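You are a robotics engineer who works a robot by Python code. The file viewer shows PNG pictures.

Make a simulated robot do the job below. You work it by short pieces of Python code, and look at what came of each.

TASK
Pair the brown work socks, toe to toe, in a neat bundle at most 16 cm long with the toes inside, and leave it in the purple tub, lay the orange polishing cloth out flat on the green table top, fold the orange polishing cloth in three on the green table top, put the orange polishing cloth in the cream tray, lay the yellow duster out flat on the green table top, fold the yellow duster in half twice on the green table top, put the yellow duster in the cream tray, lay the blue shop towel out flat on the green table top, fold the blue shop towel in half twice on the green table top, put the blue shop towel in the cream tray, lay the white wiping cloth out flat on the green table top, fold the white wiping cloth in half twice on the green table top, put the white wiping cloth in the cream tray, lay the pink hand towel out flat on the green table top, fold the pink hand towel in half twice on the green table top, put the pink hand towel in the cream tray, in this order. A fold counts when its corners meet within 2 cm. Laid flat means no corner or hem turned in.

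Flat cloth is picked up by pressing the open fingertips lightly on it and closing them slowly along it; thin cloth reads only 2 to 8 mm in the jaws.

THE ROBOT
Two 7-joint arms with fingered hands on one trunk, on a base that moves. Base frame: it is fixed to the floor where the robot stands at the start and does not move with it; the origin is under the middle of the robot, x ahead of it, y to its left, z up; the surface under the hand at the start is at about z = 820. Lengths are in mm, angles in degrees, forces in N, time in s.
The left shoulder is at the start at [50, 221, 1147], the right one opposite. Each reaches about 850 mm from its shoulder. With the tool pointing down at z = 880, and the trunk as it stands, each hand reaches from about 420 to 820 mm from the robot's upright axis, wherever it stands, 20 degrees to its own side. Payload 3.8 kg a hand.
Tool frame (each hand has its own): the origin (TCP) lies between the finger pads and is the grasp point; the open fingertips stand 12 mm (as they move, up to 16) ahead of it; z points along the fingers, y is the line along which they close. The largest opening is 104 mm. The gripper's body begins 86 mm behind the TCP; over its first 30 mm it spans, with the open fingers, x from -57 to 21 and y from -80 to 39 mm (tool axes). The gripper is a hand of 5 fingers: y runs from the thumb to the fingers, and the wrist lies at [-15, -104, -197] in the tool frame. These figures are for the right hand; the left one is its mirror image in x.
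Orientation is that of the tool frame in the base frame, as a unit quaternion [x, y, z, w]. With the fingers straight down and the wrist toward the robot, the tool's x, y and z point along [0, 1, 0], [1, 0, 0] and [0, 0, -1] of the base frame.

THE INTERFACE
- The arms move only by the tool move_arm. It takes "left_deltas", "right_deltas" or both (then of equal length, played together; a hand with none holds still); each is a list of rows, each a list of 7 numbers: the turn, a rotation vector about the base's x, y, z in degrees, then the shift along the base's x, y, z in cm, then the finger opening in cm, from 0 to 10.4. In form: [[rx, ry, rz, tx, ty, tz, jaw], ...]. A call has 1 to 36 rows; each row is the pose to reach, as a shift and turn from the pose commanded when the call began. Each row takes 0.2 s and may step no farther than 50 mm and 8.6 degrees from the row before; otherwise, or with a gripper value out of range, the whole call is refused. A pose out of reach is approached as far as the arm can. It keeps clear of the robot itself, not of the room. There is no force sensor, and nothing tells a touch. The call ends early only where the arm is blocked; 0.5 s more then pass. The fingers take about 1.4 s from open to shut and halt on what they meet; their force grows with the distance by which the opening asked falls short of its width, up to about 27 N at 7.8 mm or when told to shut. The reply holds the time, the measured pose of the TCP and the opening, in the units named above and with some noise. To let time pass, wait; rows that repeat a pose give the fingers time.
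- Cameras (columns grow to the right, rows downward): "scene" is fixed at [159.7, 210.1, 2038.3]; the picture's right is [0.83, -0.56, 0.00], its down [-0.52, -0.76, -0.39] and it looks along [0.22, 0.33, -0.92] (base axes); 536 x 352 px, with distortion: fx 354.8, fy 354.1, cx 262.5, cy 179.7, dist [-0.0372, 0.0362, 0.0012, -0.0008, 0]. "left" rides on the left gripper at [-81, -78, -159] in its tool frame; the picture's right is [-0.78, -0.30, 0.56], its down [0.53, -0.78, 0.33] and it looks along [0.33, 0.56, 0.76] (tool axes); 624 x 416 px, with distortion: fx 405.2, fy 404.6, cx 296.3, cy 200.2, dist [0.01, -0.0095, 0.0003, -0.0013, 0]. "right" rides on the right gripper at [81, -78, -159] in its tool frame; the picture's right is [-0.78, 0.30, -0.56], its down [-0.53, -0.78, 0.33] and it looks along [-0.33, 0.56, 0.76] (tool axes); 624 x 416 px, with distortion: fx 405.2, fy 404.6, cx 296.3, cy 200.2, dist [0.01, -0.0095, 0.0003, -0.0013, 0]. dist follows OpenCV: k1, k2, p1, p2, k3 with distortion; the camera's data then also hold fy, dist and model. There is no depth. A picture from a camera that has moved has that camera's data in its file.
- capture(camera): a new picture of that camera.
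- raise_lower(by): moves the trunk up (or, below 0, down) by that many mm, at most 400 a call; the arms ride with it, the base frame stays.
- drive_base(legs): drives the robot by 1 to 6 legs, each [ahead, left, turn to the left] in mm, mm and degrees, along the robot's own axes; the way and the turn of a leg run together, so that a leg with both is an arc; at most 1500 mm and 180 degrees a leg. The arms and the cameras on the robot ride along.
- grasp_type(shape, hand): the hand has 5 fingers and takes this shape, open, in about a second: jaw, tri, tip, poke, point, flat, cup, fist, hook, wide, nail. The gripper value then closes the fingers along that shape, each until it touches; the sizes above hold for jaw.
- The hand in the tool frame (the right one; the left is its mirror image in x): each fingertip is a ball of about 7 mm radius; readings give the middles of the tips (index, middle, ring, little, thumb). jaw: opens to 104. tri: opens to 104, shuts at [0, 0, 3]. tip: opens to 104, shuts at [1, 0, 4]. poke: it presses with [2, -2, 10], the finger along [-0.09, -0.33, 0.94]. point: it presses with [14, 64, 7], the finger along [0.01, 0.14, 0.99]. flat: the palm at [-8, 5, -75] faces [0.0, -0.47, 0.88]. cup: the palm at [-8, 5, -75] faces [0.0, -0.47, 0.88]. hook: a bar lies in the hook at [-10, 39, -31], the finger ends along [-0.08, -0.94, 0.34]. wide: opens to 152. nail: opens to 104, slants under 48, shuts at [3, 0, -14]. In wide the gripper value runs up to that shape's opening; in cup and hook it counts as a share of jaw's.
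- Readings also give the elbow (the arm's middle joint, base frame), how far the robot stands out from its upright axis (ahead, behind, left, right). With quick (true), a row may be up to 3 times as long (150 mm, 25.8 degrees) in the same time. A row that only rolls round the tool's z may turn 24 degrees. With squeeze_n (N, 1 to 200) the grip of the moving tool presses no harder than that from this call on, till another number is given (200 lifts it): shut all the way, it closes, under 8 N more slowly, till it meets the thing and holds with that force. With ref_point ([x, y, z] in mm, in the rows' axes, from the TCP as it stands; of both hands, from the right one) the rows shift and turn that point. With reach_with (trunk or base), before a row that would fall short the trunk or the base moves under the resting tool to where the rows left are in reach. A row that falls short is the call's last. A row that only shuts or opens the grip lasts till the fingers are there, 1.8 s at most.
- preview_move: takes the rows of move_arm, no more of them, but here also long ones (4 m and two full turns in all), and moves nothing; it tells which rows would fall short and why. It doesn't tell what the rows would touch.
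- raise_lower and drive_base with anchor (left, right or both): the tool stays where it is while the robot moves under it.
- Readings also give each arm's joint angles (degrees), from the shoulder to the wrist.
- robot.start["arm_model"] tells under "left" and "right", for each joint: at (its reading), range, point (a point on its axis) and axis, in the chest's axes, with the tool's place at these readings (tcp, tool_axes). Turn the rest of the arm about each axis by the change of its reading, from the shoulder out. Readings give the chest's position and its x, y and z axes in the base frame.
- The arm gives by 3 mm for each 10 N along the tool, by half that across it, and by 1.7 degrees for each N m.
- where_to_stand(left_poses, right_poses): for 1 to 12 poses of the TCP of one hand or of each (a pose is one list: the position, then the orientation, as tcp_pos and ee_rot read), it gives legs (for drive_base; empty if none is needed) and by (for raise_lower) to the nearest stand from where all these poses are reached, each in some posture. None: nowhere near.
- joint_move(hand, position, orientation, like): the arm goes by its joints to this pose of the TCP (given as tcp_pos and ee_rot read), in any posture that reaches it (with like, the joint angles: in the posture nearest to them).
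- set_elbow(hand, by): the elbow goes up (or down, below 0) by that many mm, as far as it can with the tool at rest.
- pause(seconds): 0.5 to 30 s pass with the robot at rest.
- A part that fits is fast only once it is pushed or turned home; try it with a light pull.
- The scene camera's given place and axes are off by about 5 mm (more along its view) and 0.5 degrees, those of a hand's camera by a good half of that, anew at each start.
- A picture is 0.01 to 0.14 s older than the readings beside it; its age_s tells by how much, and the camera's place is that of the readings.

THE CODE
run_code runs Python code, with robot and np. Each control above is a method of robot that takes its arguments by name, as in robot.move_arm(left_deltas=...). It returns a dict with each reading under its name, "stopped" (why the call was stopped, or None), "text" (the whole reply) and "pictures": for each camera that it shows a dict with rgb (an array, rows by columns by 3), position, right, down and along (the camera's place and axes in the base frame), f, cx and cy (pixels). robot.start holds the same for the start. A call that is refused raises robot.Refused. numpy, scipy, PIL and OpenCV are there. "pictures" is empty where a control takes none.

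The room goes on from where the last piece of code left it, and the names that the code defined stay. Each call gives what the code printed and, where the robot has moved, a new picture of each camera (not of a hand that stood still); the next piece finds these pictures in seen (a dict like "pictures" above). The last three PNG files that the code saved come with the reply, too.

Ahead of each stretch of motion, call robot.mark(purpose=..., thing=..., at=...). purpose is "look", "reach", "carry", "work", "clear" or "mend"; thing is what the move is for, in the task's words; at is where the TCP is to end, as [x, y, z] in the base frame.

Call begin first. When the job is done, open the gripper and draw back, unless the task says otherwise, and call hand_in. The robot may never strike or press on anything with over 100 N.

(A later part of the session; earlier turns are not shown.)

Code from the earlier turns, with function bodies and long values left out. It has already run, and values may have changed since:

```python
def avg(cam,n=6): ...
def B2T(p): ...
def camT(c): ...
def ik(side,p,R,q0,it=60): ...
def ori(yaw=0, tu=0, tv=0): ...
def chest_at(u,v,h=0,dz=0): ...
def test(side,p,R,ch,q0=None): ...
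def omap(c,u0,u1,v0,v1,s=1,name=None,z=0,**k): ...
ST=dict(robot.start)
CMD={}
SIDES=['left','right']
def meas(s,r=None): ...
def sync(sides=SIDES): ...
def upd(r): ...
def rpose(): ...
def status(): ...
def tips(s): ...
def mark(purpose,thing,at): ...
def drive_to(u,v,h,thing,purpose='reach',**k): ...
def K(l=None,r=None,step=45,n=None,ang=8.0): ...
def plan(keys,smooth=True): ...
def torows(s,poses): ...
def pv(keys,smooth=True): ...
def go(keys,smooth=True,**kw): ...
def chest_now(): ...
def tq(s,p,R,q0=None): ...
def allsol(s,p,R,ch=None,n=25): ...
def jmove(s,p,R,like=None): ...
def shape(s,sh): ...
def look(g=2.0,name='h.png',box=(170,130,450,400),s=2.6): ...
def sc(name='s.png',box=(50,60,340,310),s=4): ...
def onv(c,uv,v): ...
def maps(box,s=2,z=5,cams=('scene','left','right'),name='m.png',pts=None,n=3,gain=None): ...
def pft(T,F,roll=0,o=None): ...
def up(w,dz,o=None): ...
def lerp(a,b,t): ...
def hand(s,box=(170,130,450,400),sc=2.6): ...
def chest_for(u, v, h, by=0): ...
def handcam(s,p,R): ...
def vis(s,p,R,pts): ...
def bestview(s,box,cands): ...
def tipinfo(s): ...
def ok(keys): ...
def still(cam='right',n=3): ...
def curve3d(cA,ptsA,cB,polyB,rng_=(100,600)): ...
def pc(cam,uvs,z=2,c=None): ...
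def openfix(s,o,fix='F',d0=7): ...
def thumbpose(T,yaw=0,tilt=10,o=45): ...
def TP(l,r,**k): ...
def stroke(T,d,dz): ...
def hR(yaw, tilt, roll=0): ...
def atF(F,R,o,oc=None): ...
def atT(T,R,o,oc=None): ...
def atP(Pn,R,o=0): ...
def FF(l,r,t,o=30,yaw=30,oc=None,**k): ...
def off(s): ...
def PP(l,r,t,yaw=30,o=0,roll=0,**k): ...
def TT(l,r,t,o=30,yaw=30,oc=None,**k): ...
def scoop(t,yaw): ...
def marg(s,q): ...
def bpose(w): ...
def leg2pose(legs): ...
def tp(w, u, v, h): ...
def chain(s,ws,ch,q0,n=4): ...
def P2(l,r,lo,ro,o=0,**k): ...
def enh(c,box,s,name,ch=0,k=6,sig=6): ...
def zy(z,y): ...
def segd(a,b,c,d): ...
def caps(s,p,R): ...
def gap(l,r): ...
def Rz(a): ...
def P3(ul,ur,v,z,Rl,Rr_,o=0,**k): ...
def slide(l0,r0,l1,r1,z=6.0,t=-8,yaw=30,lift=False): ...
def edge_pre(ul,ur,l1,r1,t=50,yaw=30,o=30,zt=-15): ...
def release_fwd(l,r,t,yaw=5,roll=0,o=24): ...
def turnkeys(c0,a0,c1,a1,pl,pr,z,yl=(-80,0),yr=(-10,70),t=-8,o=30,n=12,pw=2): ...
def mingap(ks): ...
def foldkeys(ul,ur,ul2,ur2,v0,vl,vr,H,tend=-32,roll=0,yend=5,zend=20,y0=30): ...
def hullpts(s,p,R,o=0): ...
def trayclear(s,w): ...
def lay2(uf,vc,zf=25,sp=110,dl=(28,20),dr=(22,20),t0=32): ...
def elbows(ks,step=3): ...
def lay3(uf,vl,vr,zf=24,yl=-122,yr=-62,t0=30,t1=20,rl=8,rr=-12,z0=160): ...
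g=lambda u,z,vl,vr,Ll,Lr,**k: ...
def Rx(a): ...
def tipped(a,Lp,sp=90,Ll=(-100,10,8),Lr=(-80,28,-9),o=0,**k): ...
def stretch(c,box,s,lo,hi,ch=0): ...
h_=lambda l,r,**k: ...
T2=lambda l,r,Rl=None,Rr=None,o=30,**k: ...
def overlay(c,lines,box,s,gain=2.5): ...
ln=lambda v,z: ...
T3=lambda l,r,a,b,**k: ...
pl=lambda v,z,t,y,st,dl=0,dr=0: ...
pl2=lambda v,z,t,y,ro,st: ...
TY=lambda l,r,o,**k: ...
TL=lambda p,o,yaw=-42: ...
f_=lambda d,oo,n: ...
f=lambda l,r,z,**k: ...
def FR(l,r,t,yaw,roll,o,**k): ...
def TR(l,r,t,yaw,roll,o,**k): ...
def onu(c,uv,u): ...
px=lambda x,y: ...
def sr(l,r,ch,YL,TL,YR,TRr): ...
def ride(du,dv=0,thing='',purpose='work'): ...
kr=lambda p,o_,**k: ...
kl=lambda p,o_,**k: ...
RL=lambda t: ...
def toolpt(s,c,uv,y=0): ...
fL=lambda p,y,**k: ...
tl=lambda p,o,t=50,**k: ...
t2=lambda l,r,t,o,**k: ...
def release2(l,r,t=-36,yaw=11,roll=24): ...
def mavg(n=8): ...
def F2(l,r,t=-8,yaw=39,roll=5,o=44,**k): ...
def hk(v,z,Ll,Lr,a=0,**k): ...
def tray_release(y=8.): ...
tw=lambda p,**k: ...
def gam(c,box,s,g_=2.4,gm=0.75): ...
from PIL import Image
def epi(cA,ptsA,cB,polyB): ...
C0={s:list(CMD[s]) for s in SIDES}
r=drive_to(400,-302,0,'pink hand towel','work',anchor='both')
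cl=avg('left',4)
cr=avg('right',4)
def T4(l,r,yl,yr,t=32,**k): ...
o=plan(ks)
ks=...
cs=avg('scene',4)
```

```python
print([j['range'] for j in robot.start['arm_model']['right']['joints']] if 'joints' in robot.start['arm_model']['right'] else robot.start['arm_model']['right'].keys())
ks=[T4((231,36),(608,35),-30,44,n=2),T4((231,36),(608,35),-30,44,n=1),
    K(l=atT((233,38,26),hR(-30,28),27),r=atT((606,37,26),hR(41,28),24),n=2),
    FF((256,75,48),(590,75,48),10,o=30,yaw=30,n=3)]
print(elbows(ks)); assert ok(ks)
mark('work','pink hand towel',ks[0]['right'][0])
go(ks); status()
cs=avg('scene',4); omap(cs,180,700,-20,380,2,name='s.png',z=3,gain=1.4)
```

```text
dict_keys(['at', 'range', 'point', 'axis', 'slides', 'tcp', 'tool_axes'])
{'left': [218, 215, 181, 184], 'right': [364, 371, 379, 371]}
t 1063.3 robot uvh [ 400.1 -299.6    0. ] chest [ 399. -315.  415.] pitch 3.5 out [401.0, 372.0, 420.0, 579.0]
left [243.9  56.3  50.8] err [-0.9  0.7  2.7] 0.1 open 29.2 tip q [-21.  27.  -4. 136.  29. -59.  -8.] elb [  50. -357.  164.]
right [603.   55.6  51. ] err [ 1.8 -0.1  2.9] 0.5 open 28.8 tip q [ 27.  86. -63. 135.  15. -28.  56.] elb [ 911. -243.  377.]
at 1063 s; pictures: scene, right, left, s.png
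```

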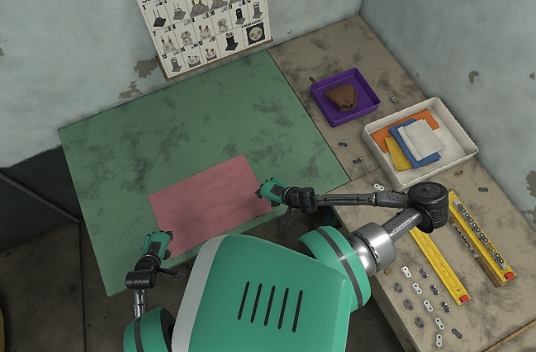

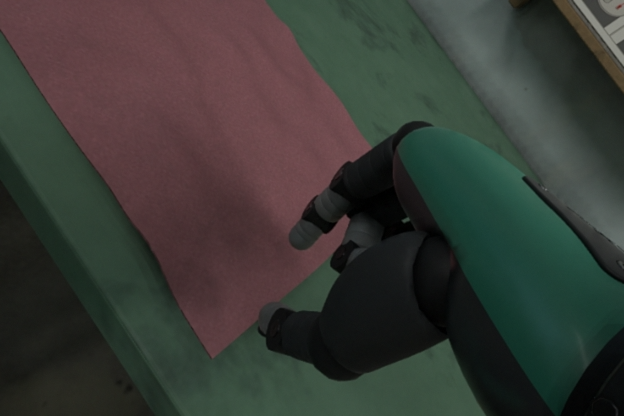

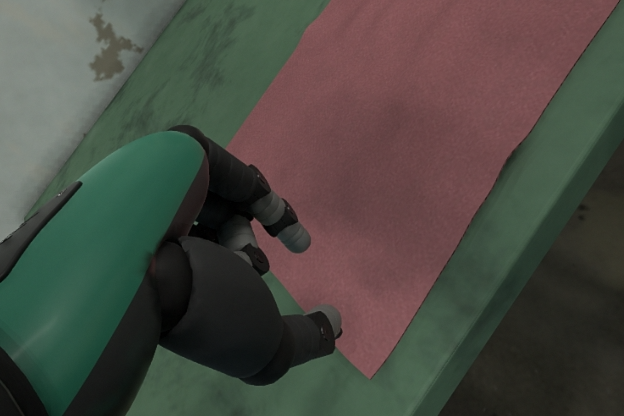

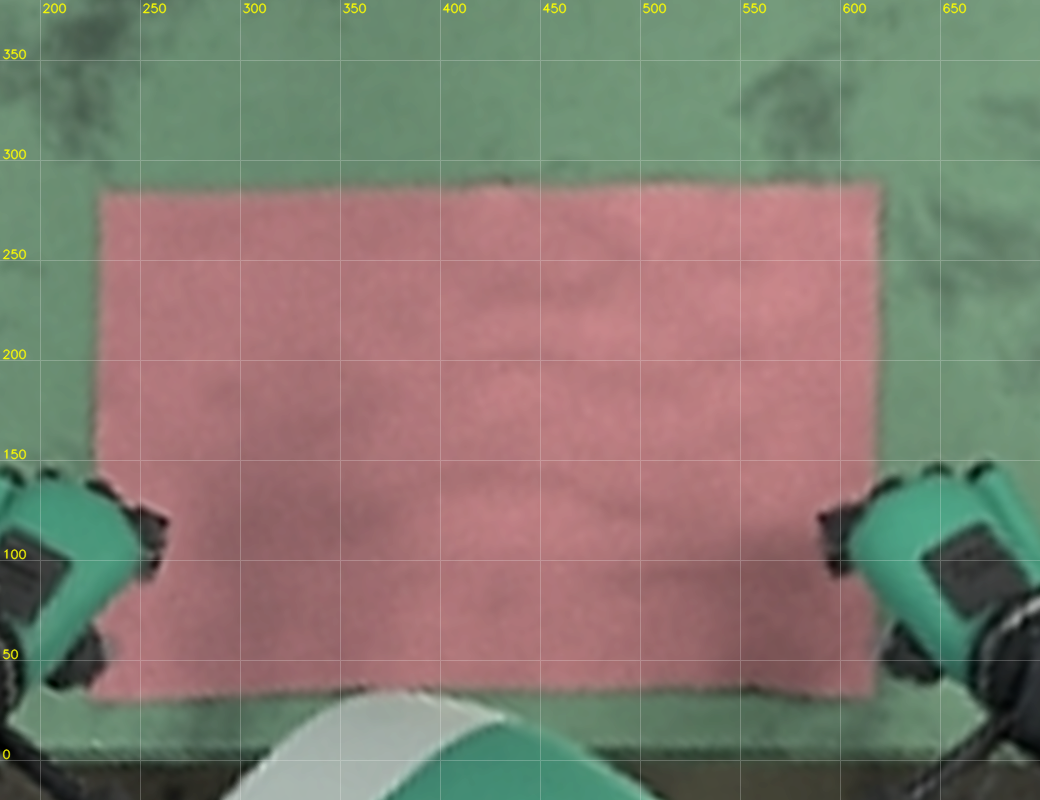

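```python
upd(robot.pause(seconds=1.5)); status(); sync(); 
for s in SIDES: CMD[s][2]=30.
print(np.round(robot.start['arm_model']['right']['range']))
cs=maps((190,660,-30,310),s=2,z=2,cams=('left','right'))
print(pc('left',[(370,378)],z=2,c=cs['left']),pc('right',[(213,358)],z=2,c=cs['right']))
```

```text
t 1064.8 robot uvh [ 400.1 -299.6    0. ] chest [ 399. -315.  415.] pitch 3.5 out [400.0, 372.0, 420.0, 579.0]
left [243.8  56.1  50.8] err [-1.   0.5  2.7] 0.1 open 29.2 tip q [-21.  27.  -4. 136.  29. -59.  -8.] elb [  46. -359.  163.]
right [603.2  55.2  50.9] err [ 2.  -0.4  2.8] 0.4 open 28.8 tip q [ 27.  86. -63. 135.  15. -28.  56.] elb [ 907. -243.  375.]
[[ -66.  170.]
 [ -23.  147.]
 [-147.  147.]
 [   2.  144.]
 [-164.  164.]
 [-115.  115.]
 [-172.  172.]]
[[223.   24.6]] [[614.8  26.7]]
at 1065 s; pictures: scene, m.png
```

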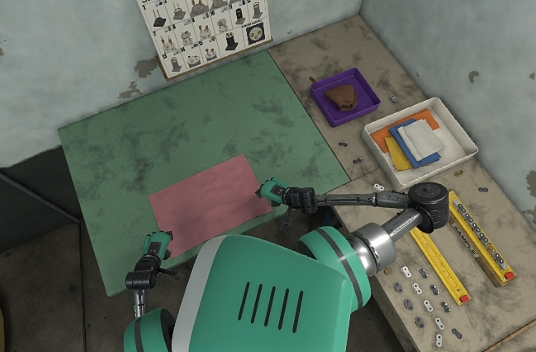

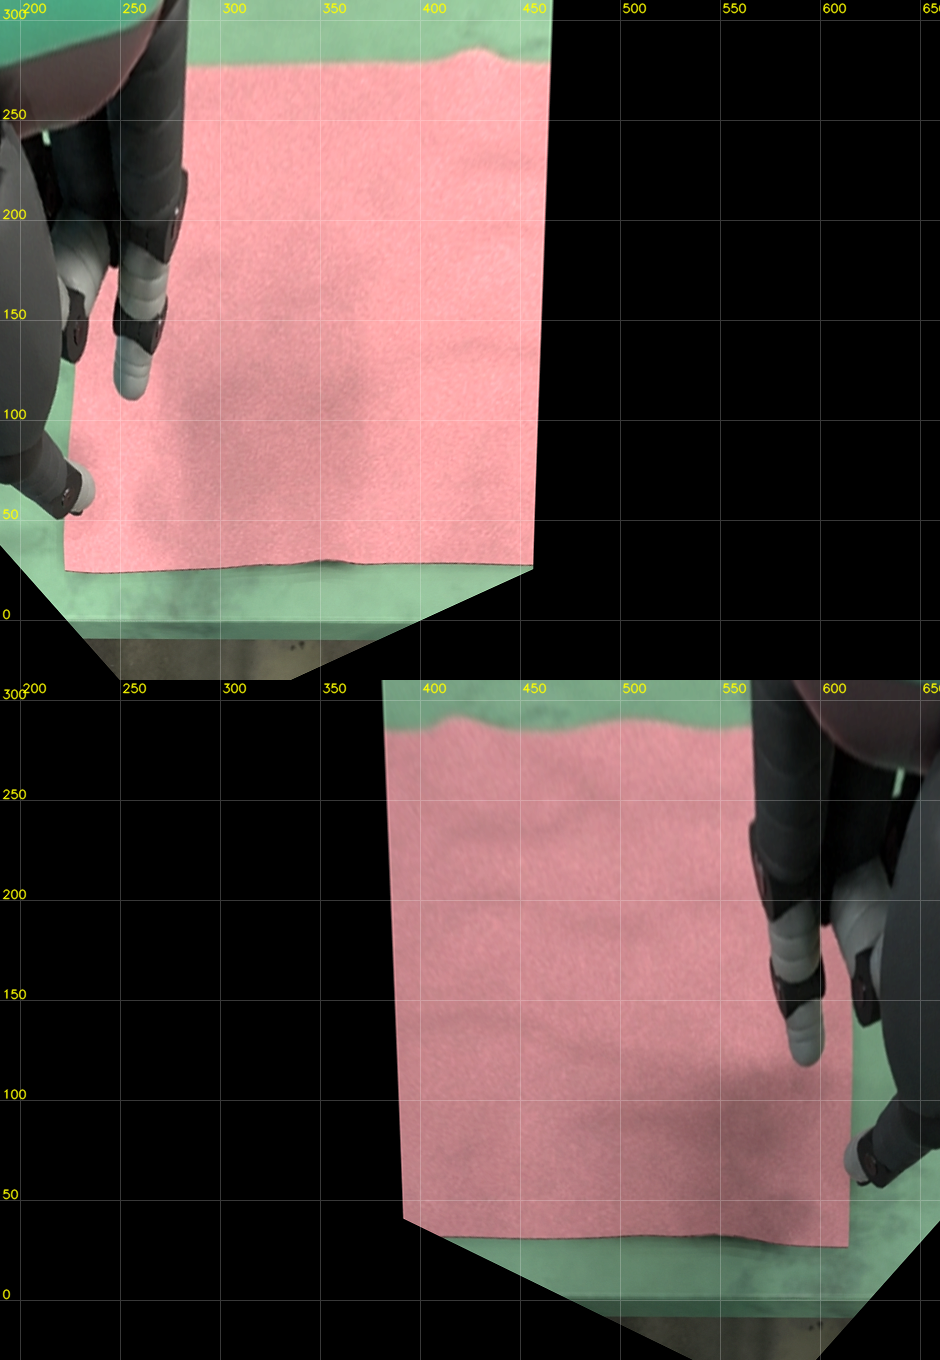

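```python
for d in (80,90,100,110):
    row=[]
    for (t,y,ro) in [(50,30,0),(50,36,0),(50,40,0),(30,34,10),(10,28,20),(-8,22,24),(-28,14,24),(-36,11,24),(-36,16,30),(-25,16,28)]:
        k=PP((400-d/2,0,10),(400+d/2,0,10),t,yaw=y,roll=ro); row.append(gap(k['left'],k['right'])[0][0])
    print(d,row)
ch=chest_now()
for v in (280,300,320,345):
  for t,y,ro in [(-36,11,24),(-28,14,26),(-20,16,26)]:
    k=PP((355,v,22),(445,v,22),t,yaw=y,roll=ro); print(v,t,[test(s,k[s][0],k[s][1],ch)[1:3] for s in SIDES],gap(k['left'],k['right'])[0])
```

```text
80 [56, 59, 61, 62, 60, 56, 9, -1, 29, 38]
90 [66, 69, 71, 72, 70, 66, 19, 9, 39, 48]
100 [76, 79, 81, 82, 80, 76, 29, 19, 49, 58]
110 [86, 89, 91, 92, 90, 86, 39, 29, 59, 68]
280 -36 [(np.float64(5.2), np.float64(0.4)), (np.float64(5.2), np.float64(0.1))] (9, 'cam', 'cam')
280 -28 [(np.float64(0.0), np.float64(0.0)), (np.float64(0.0), np.float64(0.0))] (31, 'cam', 'cam')
280 -20 [(np.float64(0.0), np.float64(0.0)), (np.float64(0.0), np.float64(0.0))] (45, 'cam', 'cam')
300 -36 [(np.float64(1027.4), np.float64(135.1)), (np.float64(124.4), np.float64(18.5))] (9, 'cam', 'cam')
300 -28 [(np.float64(0.6), np.float64(0.2)), (np.float64(0.4), np.float64(0.1))] (31, 'cam', 'cam')
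300 -20 [(np.float64(0.0), np.float64(0.0)), (np.float64(0.0), np.float64(0.0))] (45, 'cam', 'cam')
320 -36 [(np.float64(877.5), np.float64(156.1)), (np.float64(116.4), np.float64(16.4))] (9, 'cam', 'cam')
320 -28 [(np.float64(1311.3), np.float64(111.4)), (np.float64(73.1), np.float64(10.1))] (31, 'cam', 'cam')
320 -20 [(np.float64(0.0), np.float64(0.0)), (np.float64(3.8), np.float64(5.6))] (45, 'cam', 'cam')
345 -36 [(np.float64(958.4), np.float64(168.5)), (np.float64(227.9), np.float64(36.2))] (9, 'cam', 'cam')
345 -28 [(np.float64(1314.5), np.float64(135.1)), (np.float64(55.9), np.float64(11.5))] (31, 'cam', 'cam')
345 -20 [(np.float64(697.0), np.float64(144.3)), (np.float64(338.0), np.float64(50.9))] (45, 'cam', 'cam')
at 1065 s; pictures: none, as the robot has not moved
```

```python
ks=slide((248,66),(591,66),(247,24),(592,24),z=6.8)
print(elbows(ks)); assert ok(ks)
mark('work','pink hand towel',ks[-1]['right'][0])
go(ks); tipinfo('left'); tipinfo('right'); status()
cs=maps((190,660,-50,290),s=2,z=2,cams=('scene',))
cl=avg('left',3);cr=avg('right',3)
Image.fromarray(np.hstack([gam(cl,(220,160,520,416),2,1.9,0.8),gam(cr,(80,160,380,416),2,2.2,0.8)])).save('l.png')
```

```text
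{'left': [176, 193, 217, 248, 262], 'right': [359, 323, 322, 338, 340]}
left open 29.5 err [0.1 1.1 2.8] tool [[-0.2, 22.8, 4.7], [-0.5, -23.5, 2.9]] F,T [[247.5, 25.8, 8.9], [225.2, -14.1, 16.9]]
right open 29.1 err [-1.1  1.4  1.6] tool [[-0.8, 23.0, 4.1], [-0.9, -22.3, 2.6]] F,T [[591.0, 26.7, 8.3], [613.5, -12.0, 15.7]]
t 1067.3 robot uvh [ 400.1 -299.6    0. ] chest [ 398. -316.  416.] pitch 3.5 out [372.0, 372.0, 427.0, 573.0]
left [236.5   6.8  16.6] err [0.1 1.1 2.8] 0.5 open 29.5 tip q [-18.  29. -11. 136.  23. -77.  -1.] elb [  42. -341.  164.]
right [601.5   7.   15.4] err [-1.1  1.4  1.6] 0.6 open 29.1 tip q [ 29.  80. -65. 135.  35. -46.  39.] elb [ 904. -233.  350.]
at 1067 s; pictures: scene, right, left, m.png, l.png
```

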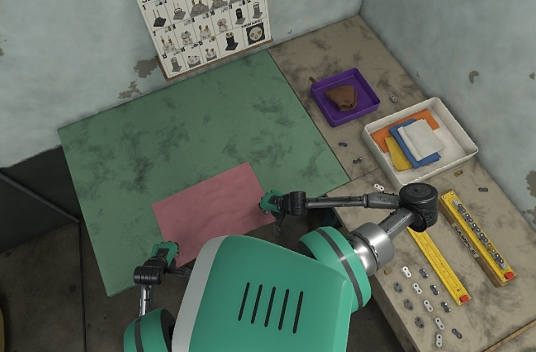

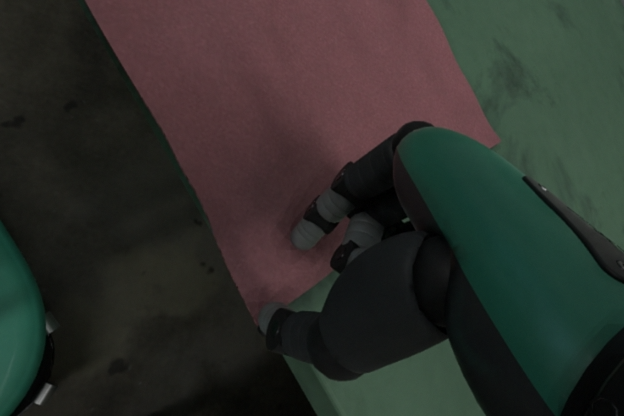

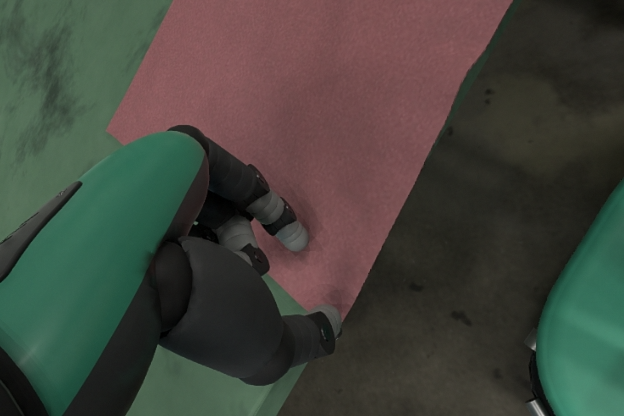

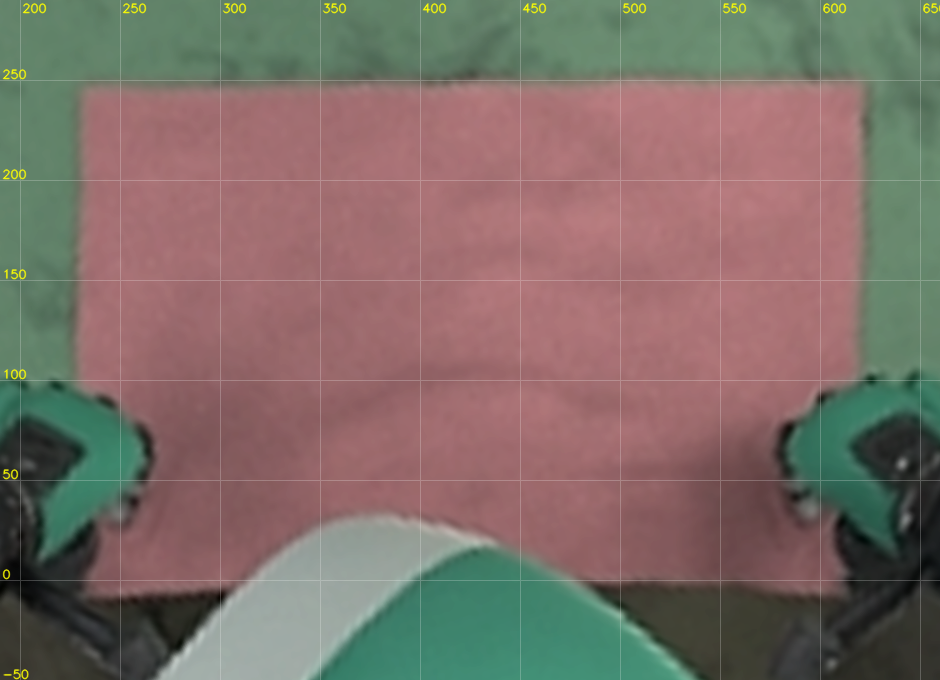

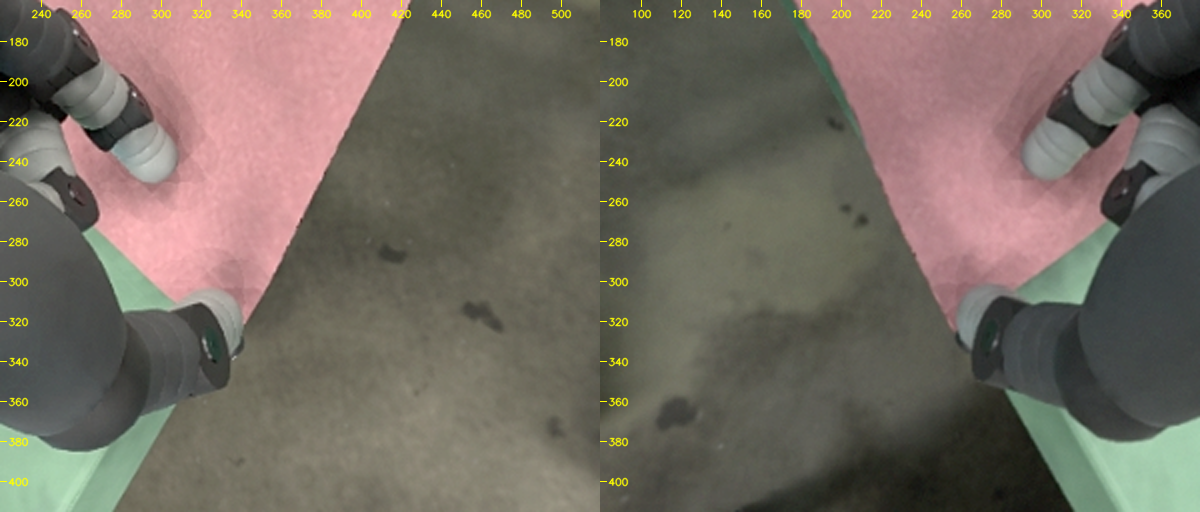

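```python
ul,ur=242,596
ks=[FF((247,19,6.8),(592,19,6.8),-8,n=1),FF((247,19,6.8),(592,19,6.8),-8,n=1)]+edge_pre(ul,ur,(247,19),(592,19),zt=-19)
print(elbows(ks)); print(ok(ks))
o=plan(ks); q=np.array(ST['right_joint angles'])
for w in o['right'][::2]:
    r=tq('right',w[0],w[1],q); q=r[0]; print(r)
```

```text
{'left': [192, 236, 275, 261, 237, 232], 'right': [348, 376, 398, 357, 318, 313]}
True
(array([ 26.,  80., -63., 135.,  34., -46.,  39.]), np.float64(0.0), np.float64(0.0), array([ 902., -235.,  348.]))
(array([ 22.,  83., -60., 137.,  29., -41.,  44.]), np.float64(0.0), np.float64(0.0), array([ 906., -244.,  361.]))
(array([ 13.,  90., -60., 139.,  -1., -29.,  68.]), np.float64(0.0), np.float64(0.0), array([ 911., -258.,  391.]))
(array([  6.,  92., -67., 136., -60., -31., 117.]), np.float64(0.0), np.float64(0.0), array([ 912., -264.,  399.]))
(array([  0.,  88., -70., 128., -92., -44., 140.]), np.float64(0.0), np.float64(0.0), array([ 910., -269.,  374.]))
(array([   2.,   80.,  -75.,  118., -105.,  -54.,  148.]), np.float64(0.0), np.float64(0.0), array([ 902., -270.,  337.]))
(array([   7.,   76.,  -81.,  114., -109.,  -59.,  151.]), np.float64(0.0), np.float64(0.0), array([ 896., -265.,  317.]))
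(array([  11.,   75.,  -82.,  113., -107.,  -58.,  150.]), np.float64(0.0), np.float64(0.0), array([ 894., -260.,  313.]))
at 1067 s; pictures: scene
```

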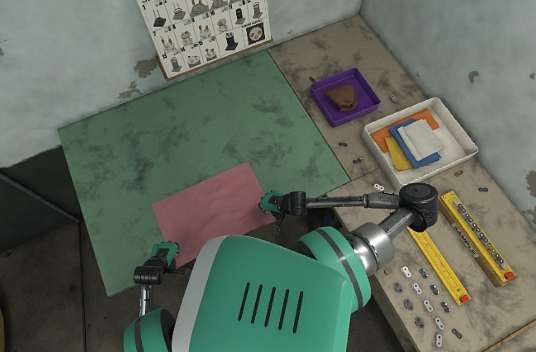

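```python
mark('reach','pink hand towel',ks[-1]['right'][0])
go(ks); tipinfo('left'); tipinfo('right'); status()
cs=maps((190,660,-50,290),s=2,z=2,cams=('scene',))
cl=avg('left',3);cr=avg('right',3)
Image.fromarray(np.hstack([gam(cl,(220,160,420,380),3,1.9,0.8),gam(cr,(180,160,380,380),3,2.2,0.8)])).save('l.png')
```

```text
left open 29.6 err [-0.  -0.7  1. ] tool [[-0.4, 21.6, 4.3], [-0.5, -23.5, 2.9]] F,T [[252.8, 12.3, 14.4], [237.9, -13.9, -19.1]]
right open 27.9 err [ 1.   0.8 -1.6] tool [[-0.6, 21.5, 3.9], [-0.9, -22.3, 2.6]] F,T [[587.0, 14.0, 12.1], [602.0, -11.0, -20.7]]
t 1070.7 robot uvh [ 400.1 -299.6    0. ] chest [ 397. -314.  415.] pitch 3.5 out [328.0, 372.0, 507.0, 564.0]
left [243.9  -2.4   0.7] err [-0.  -0.7  1. ] 0.3 open 29.6 tip q [-41.  47. -18. 116.  34.  30. -13.] elb [ -29. -399.  243.]
right [595.   -0.8  -1.9] err [ 1.   0.8 -1.6] 0.2 open 27.9 tip q [  10.   75.  -81.  114. -108.  -57.  150.] elb [ 894. -258.  313.]
at 1071 s; pictures: scene, right, left, m.png, l.png
```

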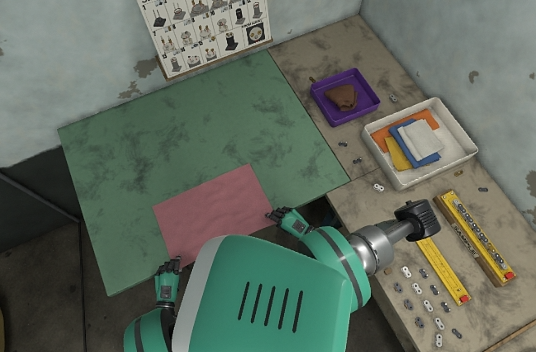

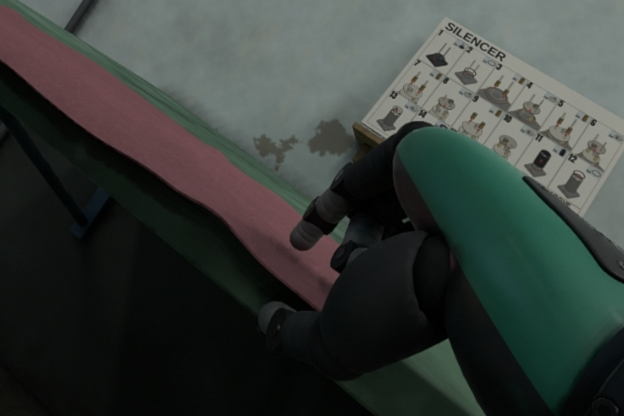

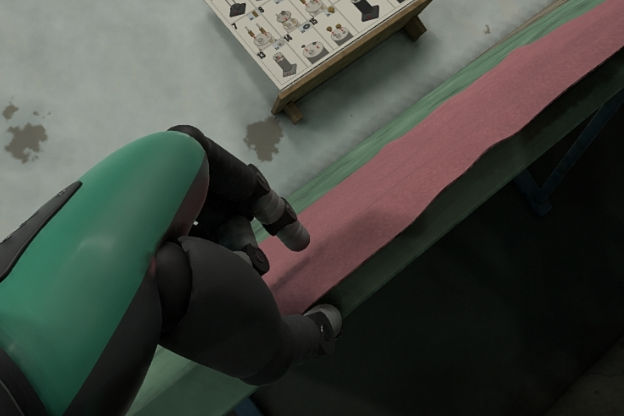

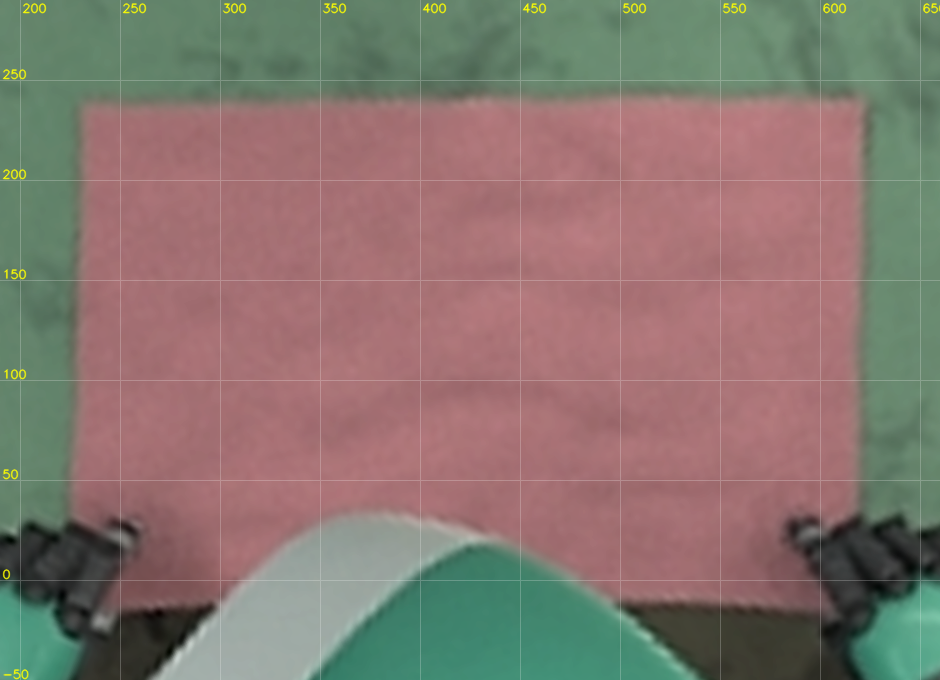

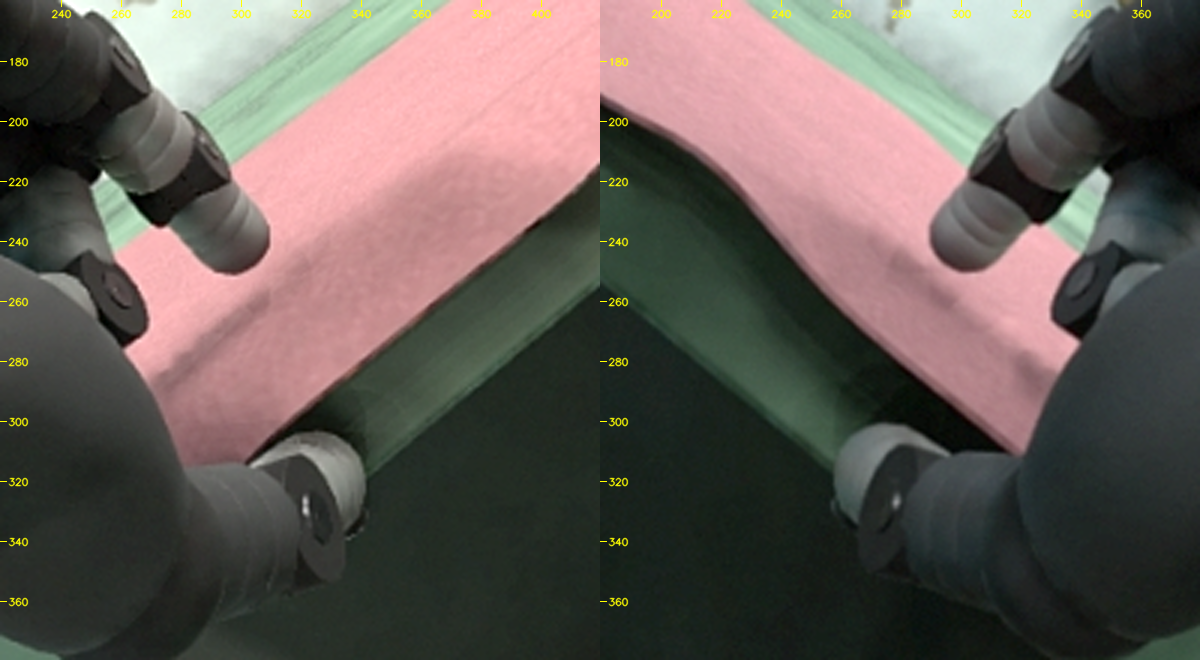

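```python
ks=[TT((ul-3.5,-8.2,-10),(ur+2.5,-9.8,-8.5),50,o=22,n=2),
    PP((ul,-1.2,4.5),(ur-1,-2.6,6),50,o=11,n=2),
    PP((ul,-1.2,4.5),(ur-1,-2.6,6),50,o=0,n=1)]
assert ok(ks); mark('reach','pink hand towel',ks[-1]['right'][0])
go(ks,squeeze_n=8); tipinfo('left'); tipinfo('right')
cl=avg('left',3);cr=avg('right',3)
Image.fromarray(np.hstack([gam(cl,(220,160,420,380),3,1.9,0.8),gam(cr,(180,160,380,380),3,2.2,0.8)])).save('l.png')
```

```text
left open 0.0 err [-0.9 -1.5 -0.5] tool [[-0.4, 8.2, 6.0], [0.0, -8.1, 5.3]] F,T [[245.1, 3.4, 8.6], [239.3, -6.0, -3.4]]
right open 0.1 err [-1.5 -0.5 -0.9] tool [[2.0, 4.2, 4.5], [0.0, -9.4, 3.5]] F,T [[590.0, -1.0, 7.6], [596.5, -8.2, -2.2]]
at 1075 s; pictures: scene, right, left, l.png
```

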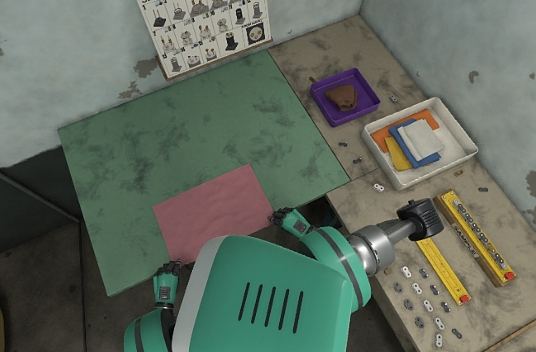

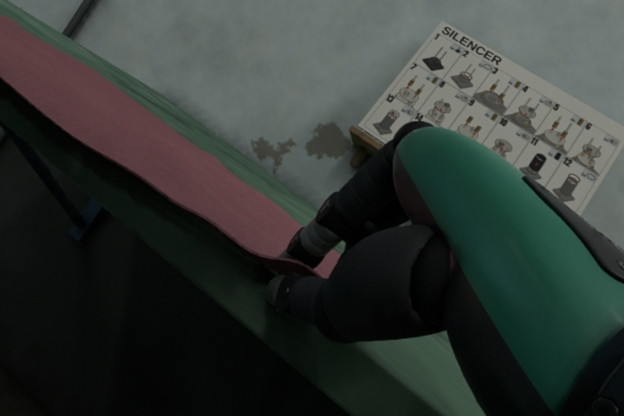

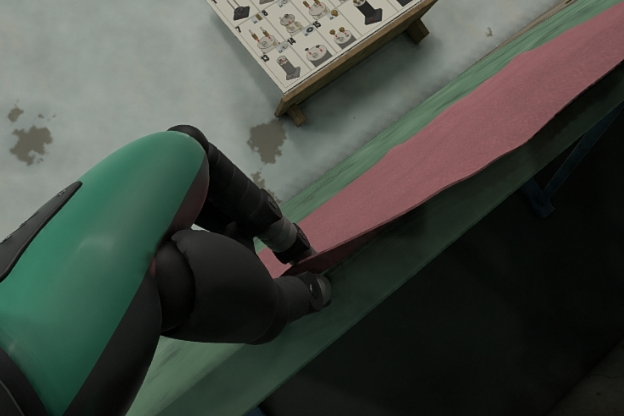

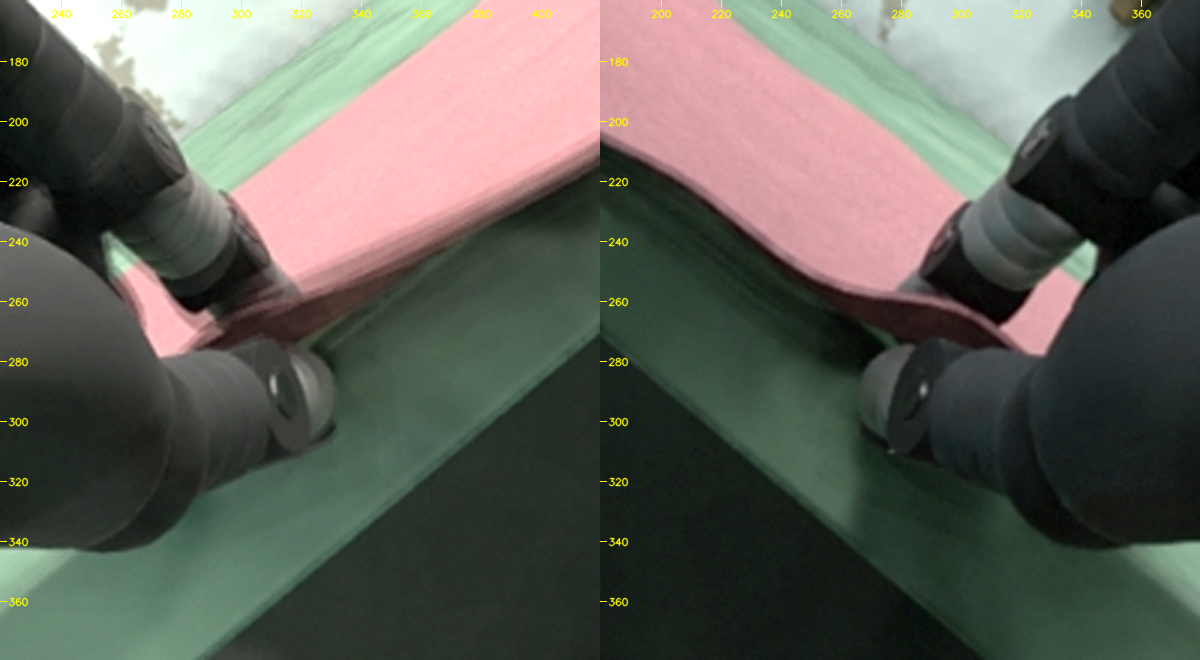

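```python
fk1=foldkeys(242,595,248,600.5,-2,213,215,112,tend=-30,yend=8,zend=18)
print(elbows(fk1),mingap(fk1)); assert ok(fk1)
mark('work','pink hand towel',fk1[-1]['right'][0])
go(fk1[:6]); status()
cs=maps((190,660,60,290),s=2,z=2,cams=('scene',))
cl=avg('left',4);cr=avg('right',4)
Image.fromarray(np.hstack([gam(cl,(180,100,480,400),2,1.9,0.8),gam(cr,(120,100,420,400),2,2.2,0.8)])).save('l.png')
```

```text
{'left': [269, 232, 156, 170, 273, 304, 310, 306, 306], 'right': [329, 377, 398, 324, 313, 317, 315, 309, 308]} ((129, 'cam', 'cam'), 17)
t 1083.0 robot uvh [ 400.1 -299.6    0. ] chest [ 397. -314.  415.] pitch 3.5 out [576.0, 372.0, 342.0, 475.0]
left [248.1 191.4  55.3] err [ 0.5  0.4 -1.4] 0.5 open 0.0 tip q [  36.   13.  -23.   86.   21. -104.   14.] elb [126. -98. 185.]
right [599.5 192.   56.1] err [-0.2 -0.8 -0.6] 0.4 open 0.1 tip q [ 57.  42. -61.  87.  60. -84.  30.] elb [794. -77. 284.]
at 1084 s; pictures: scene, right, left, m.png, l.png
```

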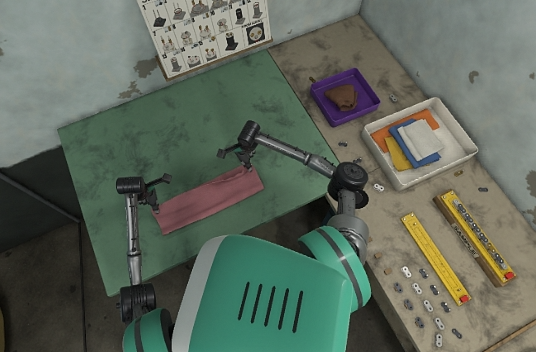

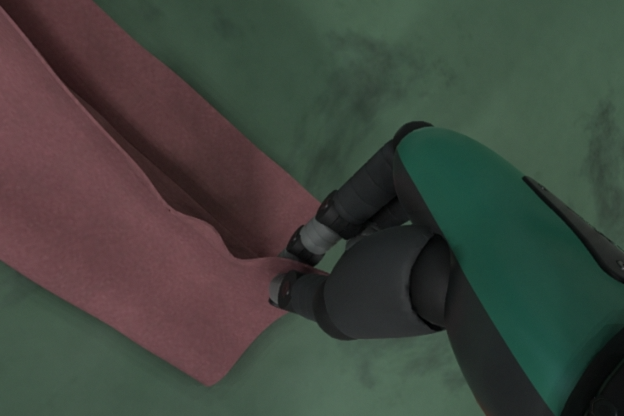

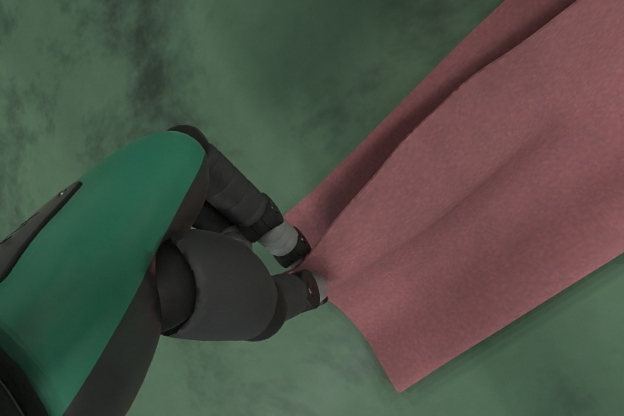

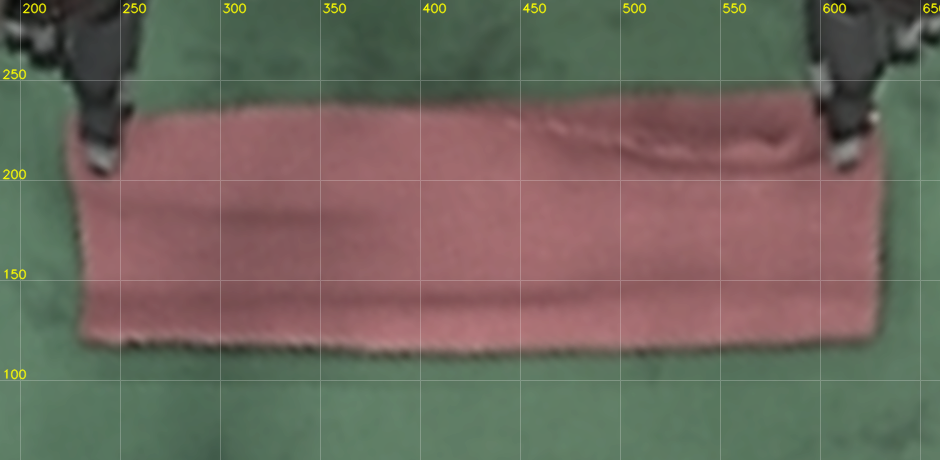

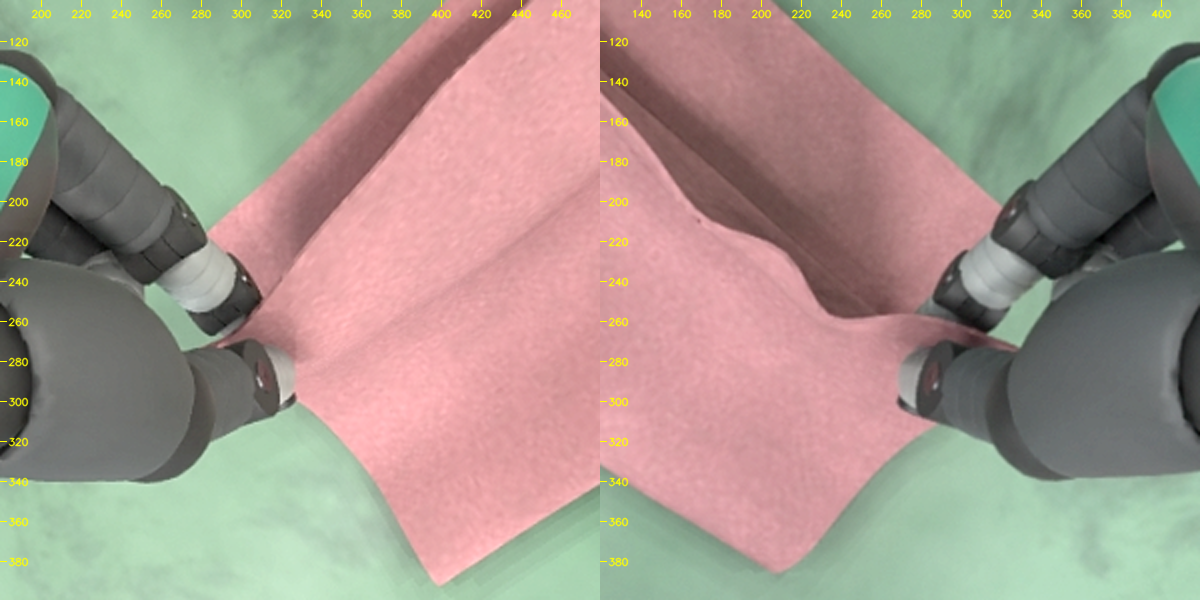

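```python
print(pc('left',[(286,214),(320,184),(360,141),(395,105)],z=2,c=cl),pc('right',[(321,204),(280,166),(240,131),(210,102)],z=2,c=cr))
print(toolpt('left',cl,[(310,250),(300,263),(288,273)]),toolpt('right',cr,[(280,257),(300,260),(320,270),(328,274)]))
Image.fromarray(np.hstack([omap(cl,200,330,150,270,4,z=2,gain=1.9),omap(cr,520,650,150,270,4,z=2,gain=2.2)])).save('l.png')
```

```text
[[241.2 226.9]
 [269.8 226.2]
 [303.8 228.7]
 [330.5 230.1]] [[609.8 241.2]
 [573.9 240.8]
 [542.7 239.6]
 [520.  239.8]]
[[-16.8   0.  -17.5]
 [ -7.7   0.  -12.3]
 [  0.7   0.  -10.2]] [[ 14.7   0.  -15.2]
 [  8.8   0.  -22.4]
 [ -0.9   0.  -24.4]
 [ -4.8   0.  -25.2]]
at 1084 s; pictures: l.png
```

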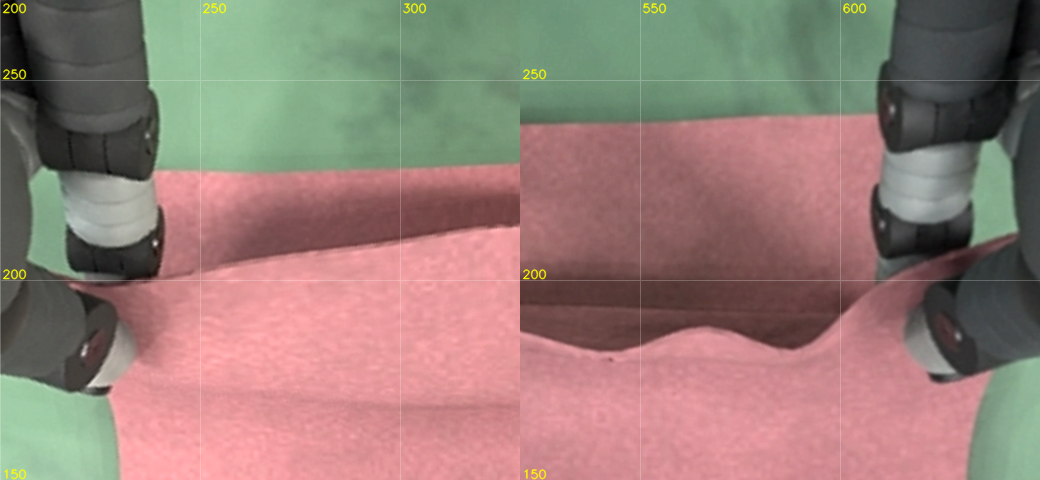

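```python
Lp,Rp=(250,210.5,18),(604,214.5,18)
ks=[PP((249.5,205,33),(603,208,33),-30,yaw=8,step=12),PP(Lp,Rp,-30,yaw=8,step=7)]
rel=release_fwd(Lp,Rp,-30,yaw=8)
assert ok(ks+rel); go(ks)
mark('clear','pink hand towel',rel[-1]['right'][0]); go(rel); status()
cs=maps((190,660,70,280),s=2,z=3,cams=('scene',))
cl=avg('left',4);cr=avg('right',4)
Image.fromarray(np.hstack([omap(cl,200,330,150,270,4,z=3,gain=1.9),omap(cr,520,650,150,270,4,z=3,gain=2.2)])).save('l.png')
```

```text
t 1087.3 robot uvh [ 400.1 -299.6    0. ] chest [ 397. -314.  415.] pitch 3.5 out [618.0, 372.0, 339.0, 444.0]
left [249.5 228.3  49.6] err [ 1.1 -0.4 -1.9] 0.2 open 30.0 tip q [ 44.  12. -26.  72.  24. -99.  13.] elb [132. -67. 211.]
right [604.5 233.5  50.8] err [-1.2  0.8 -0.7] 0.4 open 30.0 tip q [ 61.  35. -60.  72.  59. -83.  23.] elb [765. -54. 287.]
at 1087 s; pictures: scene, right, left, m.png, l.png
```

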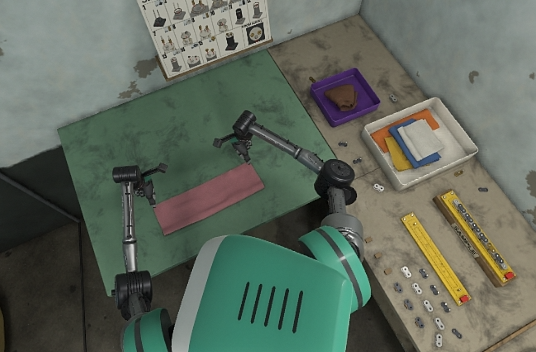

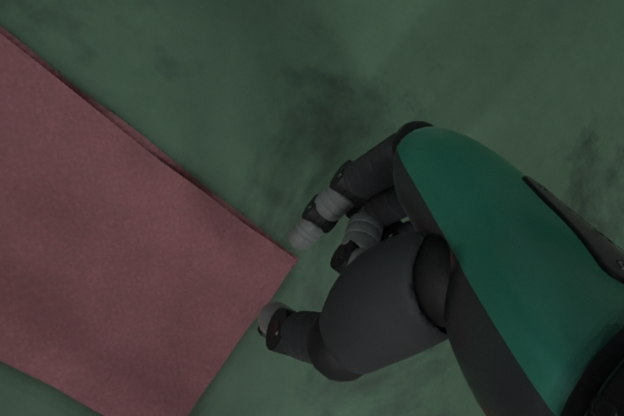

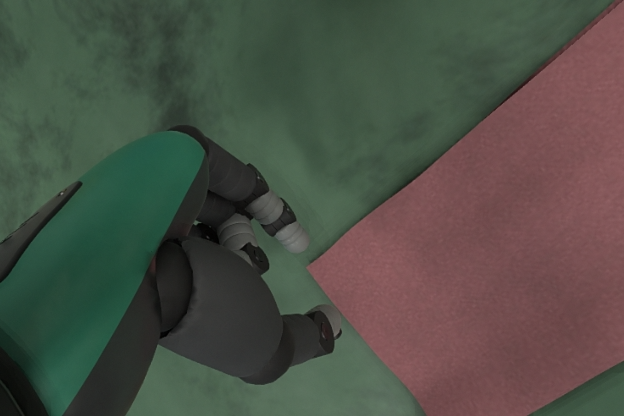

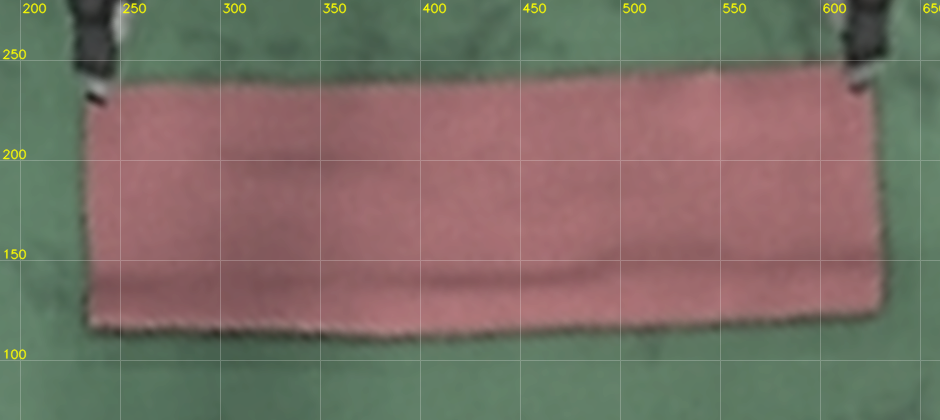

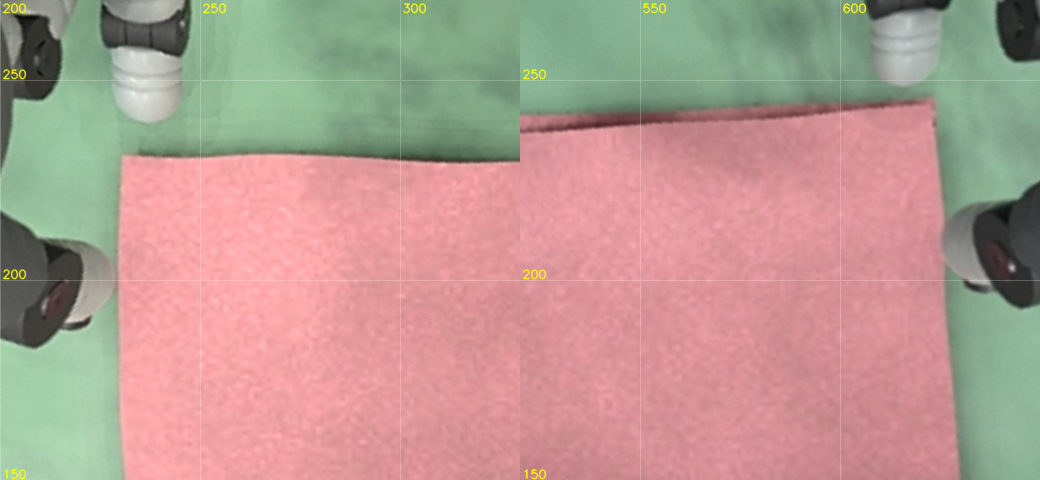

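```python
pre,trn,at_=turnkeys(np.array([428.,175.]),1.4,np.array([400.,176.]),90,(-160,33),(158,-22),8.2,n=18)
print(ok(pre+trn),mingap(pre+trn),elbows(pre+trn))
for s_ in (0,.25,.5,.75,1):
    k=at_(s_,8.2); print(s_,[ (k[s][0]+k[s][1]@[0,22,4]).round() for s in SIDES],[tq(s,k[s][0],k[s][1])[:3] for s in SIDES])
```

```text
['right hand would fall short: row 33, 34 (row 33: the arm is stretched; short by 7.0 mm and 2.0 degrees; the last pose is in reach with the trunk moved by -100.0 mm; with ']
False ((137, 'cam', 'cam'), 0) {'left': [250, 274, 280, 277, 269, 267, 270, 273, 259, 227, 194, 179, 178], 'right': [307, 313, 311, 299, 287, 283, 282, 278, 273, 275, 294, 332, 332]}
0 [array([267., 204.,   8.]), array([586., 157.,   8.])] [(array([ 41.,  33., -42.,  80.,  70., -76., -54.]), np.float64(0.0), np.float64(0.0)), (array([ 42.,  54., -65., 115.,  29., -74.,  71.]), np.float64(0.0), np.float64(0.0))]
0.25 [array([266., 141.,   8.]), array([580., 218.,   8.])] [(array([ 23.,  40., -33., 105.,  56., -72., -26.]), np.float64(0.0), np.float64(0.0)), (array([ 46.,  50., -62., 101.,  41., -62.,  41.]), np.float64(0.0), np.float64(0.0))]
0.5 [array([286.,  84.,   8.]), array([547., 273.,   8.])] [(array([  9.,  41., -31., 123.,  36., -72.,   5.]), np.float64(0.0), np.float64(0.0)), (array([ 52.,  39., -61.,  82.,  56., -57.,   7.]), np.float64(0.0), np.float64(0.0))]
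0.75 [array([321.,  40.,   8.]), array([492., 314.,   8.])] [(array([  3.,  35., -39., 131.,  12., -81.,  32.]), np.float64(0.0), np.float64(0.0)), (array([ 59.,  23., -60.,  59.,  68., -59., -25.]), np.float64(0.0), np.float64(0.0))]
1 [array([367.,  16.,   8.]), array([422., 334.,   8.])] [(array([ -3.,  17., -46., 129., -14., -93.,  45.]), np.float64(0.0), np.float64(0.0)), (array([ 71.,  -2., -56.,  16.,  78., -62., -64.]), np.float64(3.7), np.float64(0.2))]
at 1087 s; pictures: scene
```

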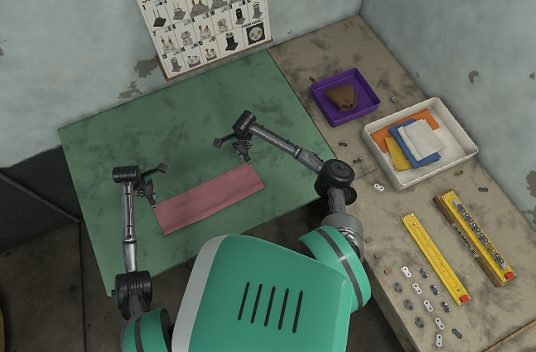

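```python
pre,trn,at_=turnkeys(np.array([428.,175.]),1.4,np.array([400.,176.]),90,(-158,30),(128,-18),8.2,yl=(-78,2),yr=(-15,62),n=18)
k0=at_(0,34)
pre[0]=dict(k0,step=30)
print(mingap(pre+trn)); assert ok(pre+trn)
mark('reach','pink hand towel',pre[-1]['right'][0]); go(pre); tipinfo('left'); tipinfo('right')
```

```text
((130, 'cam', 'cam'), 1)
left open 29.4 err [1.3 0.4 0.1] tool [[0.0, 21.1, 4.4], [-0.2, -23.5, 3.4]] F,T [[269.6, 201.3, 8.0], [226.6, 191.9, 15.3]]
right open 30.7 err [-1.4  1.3 -0. ] tool [[-0.1, 21.7, 3.9], [0.2, -22.9, 2.6]] F,T [[554.9, 161.2, 8.4], [543.4, 118.7, 15.8]]
at 1091 s; pictures: scene, right, left
```

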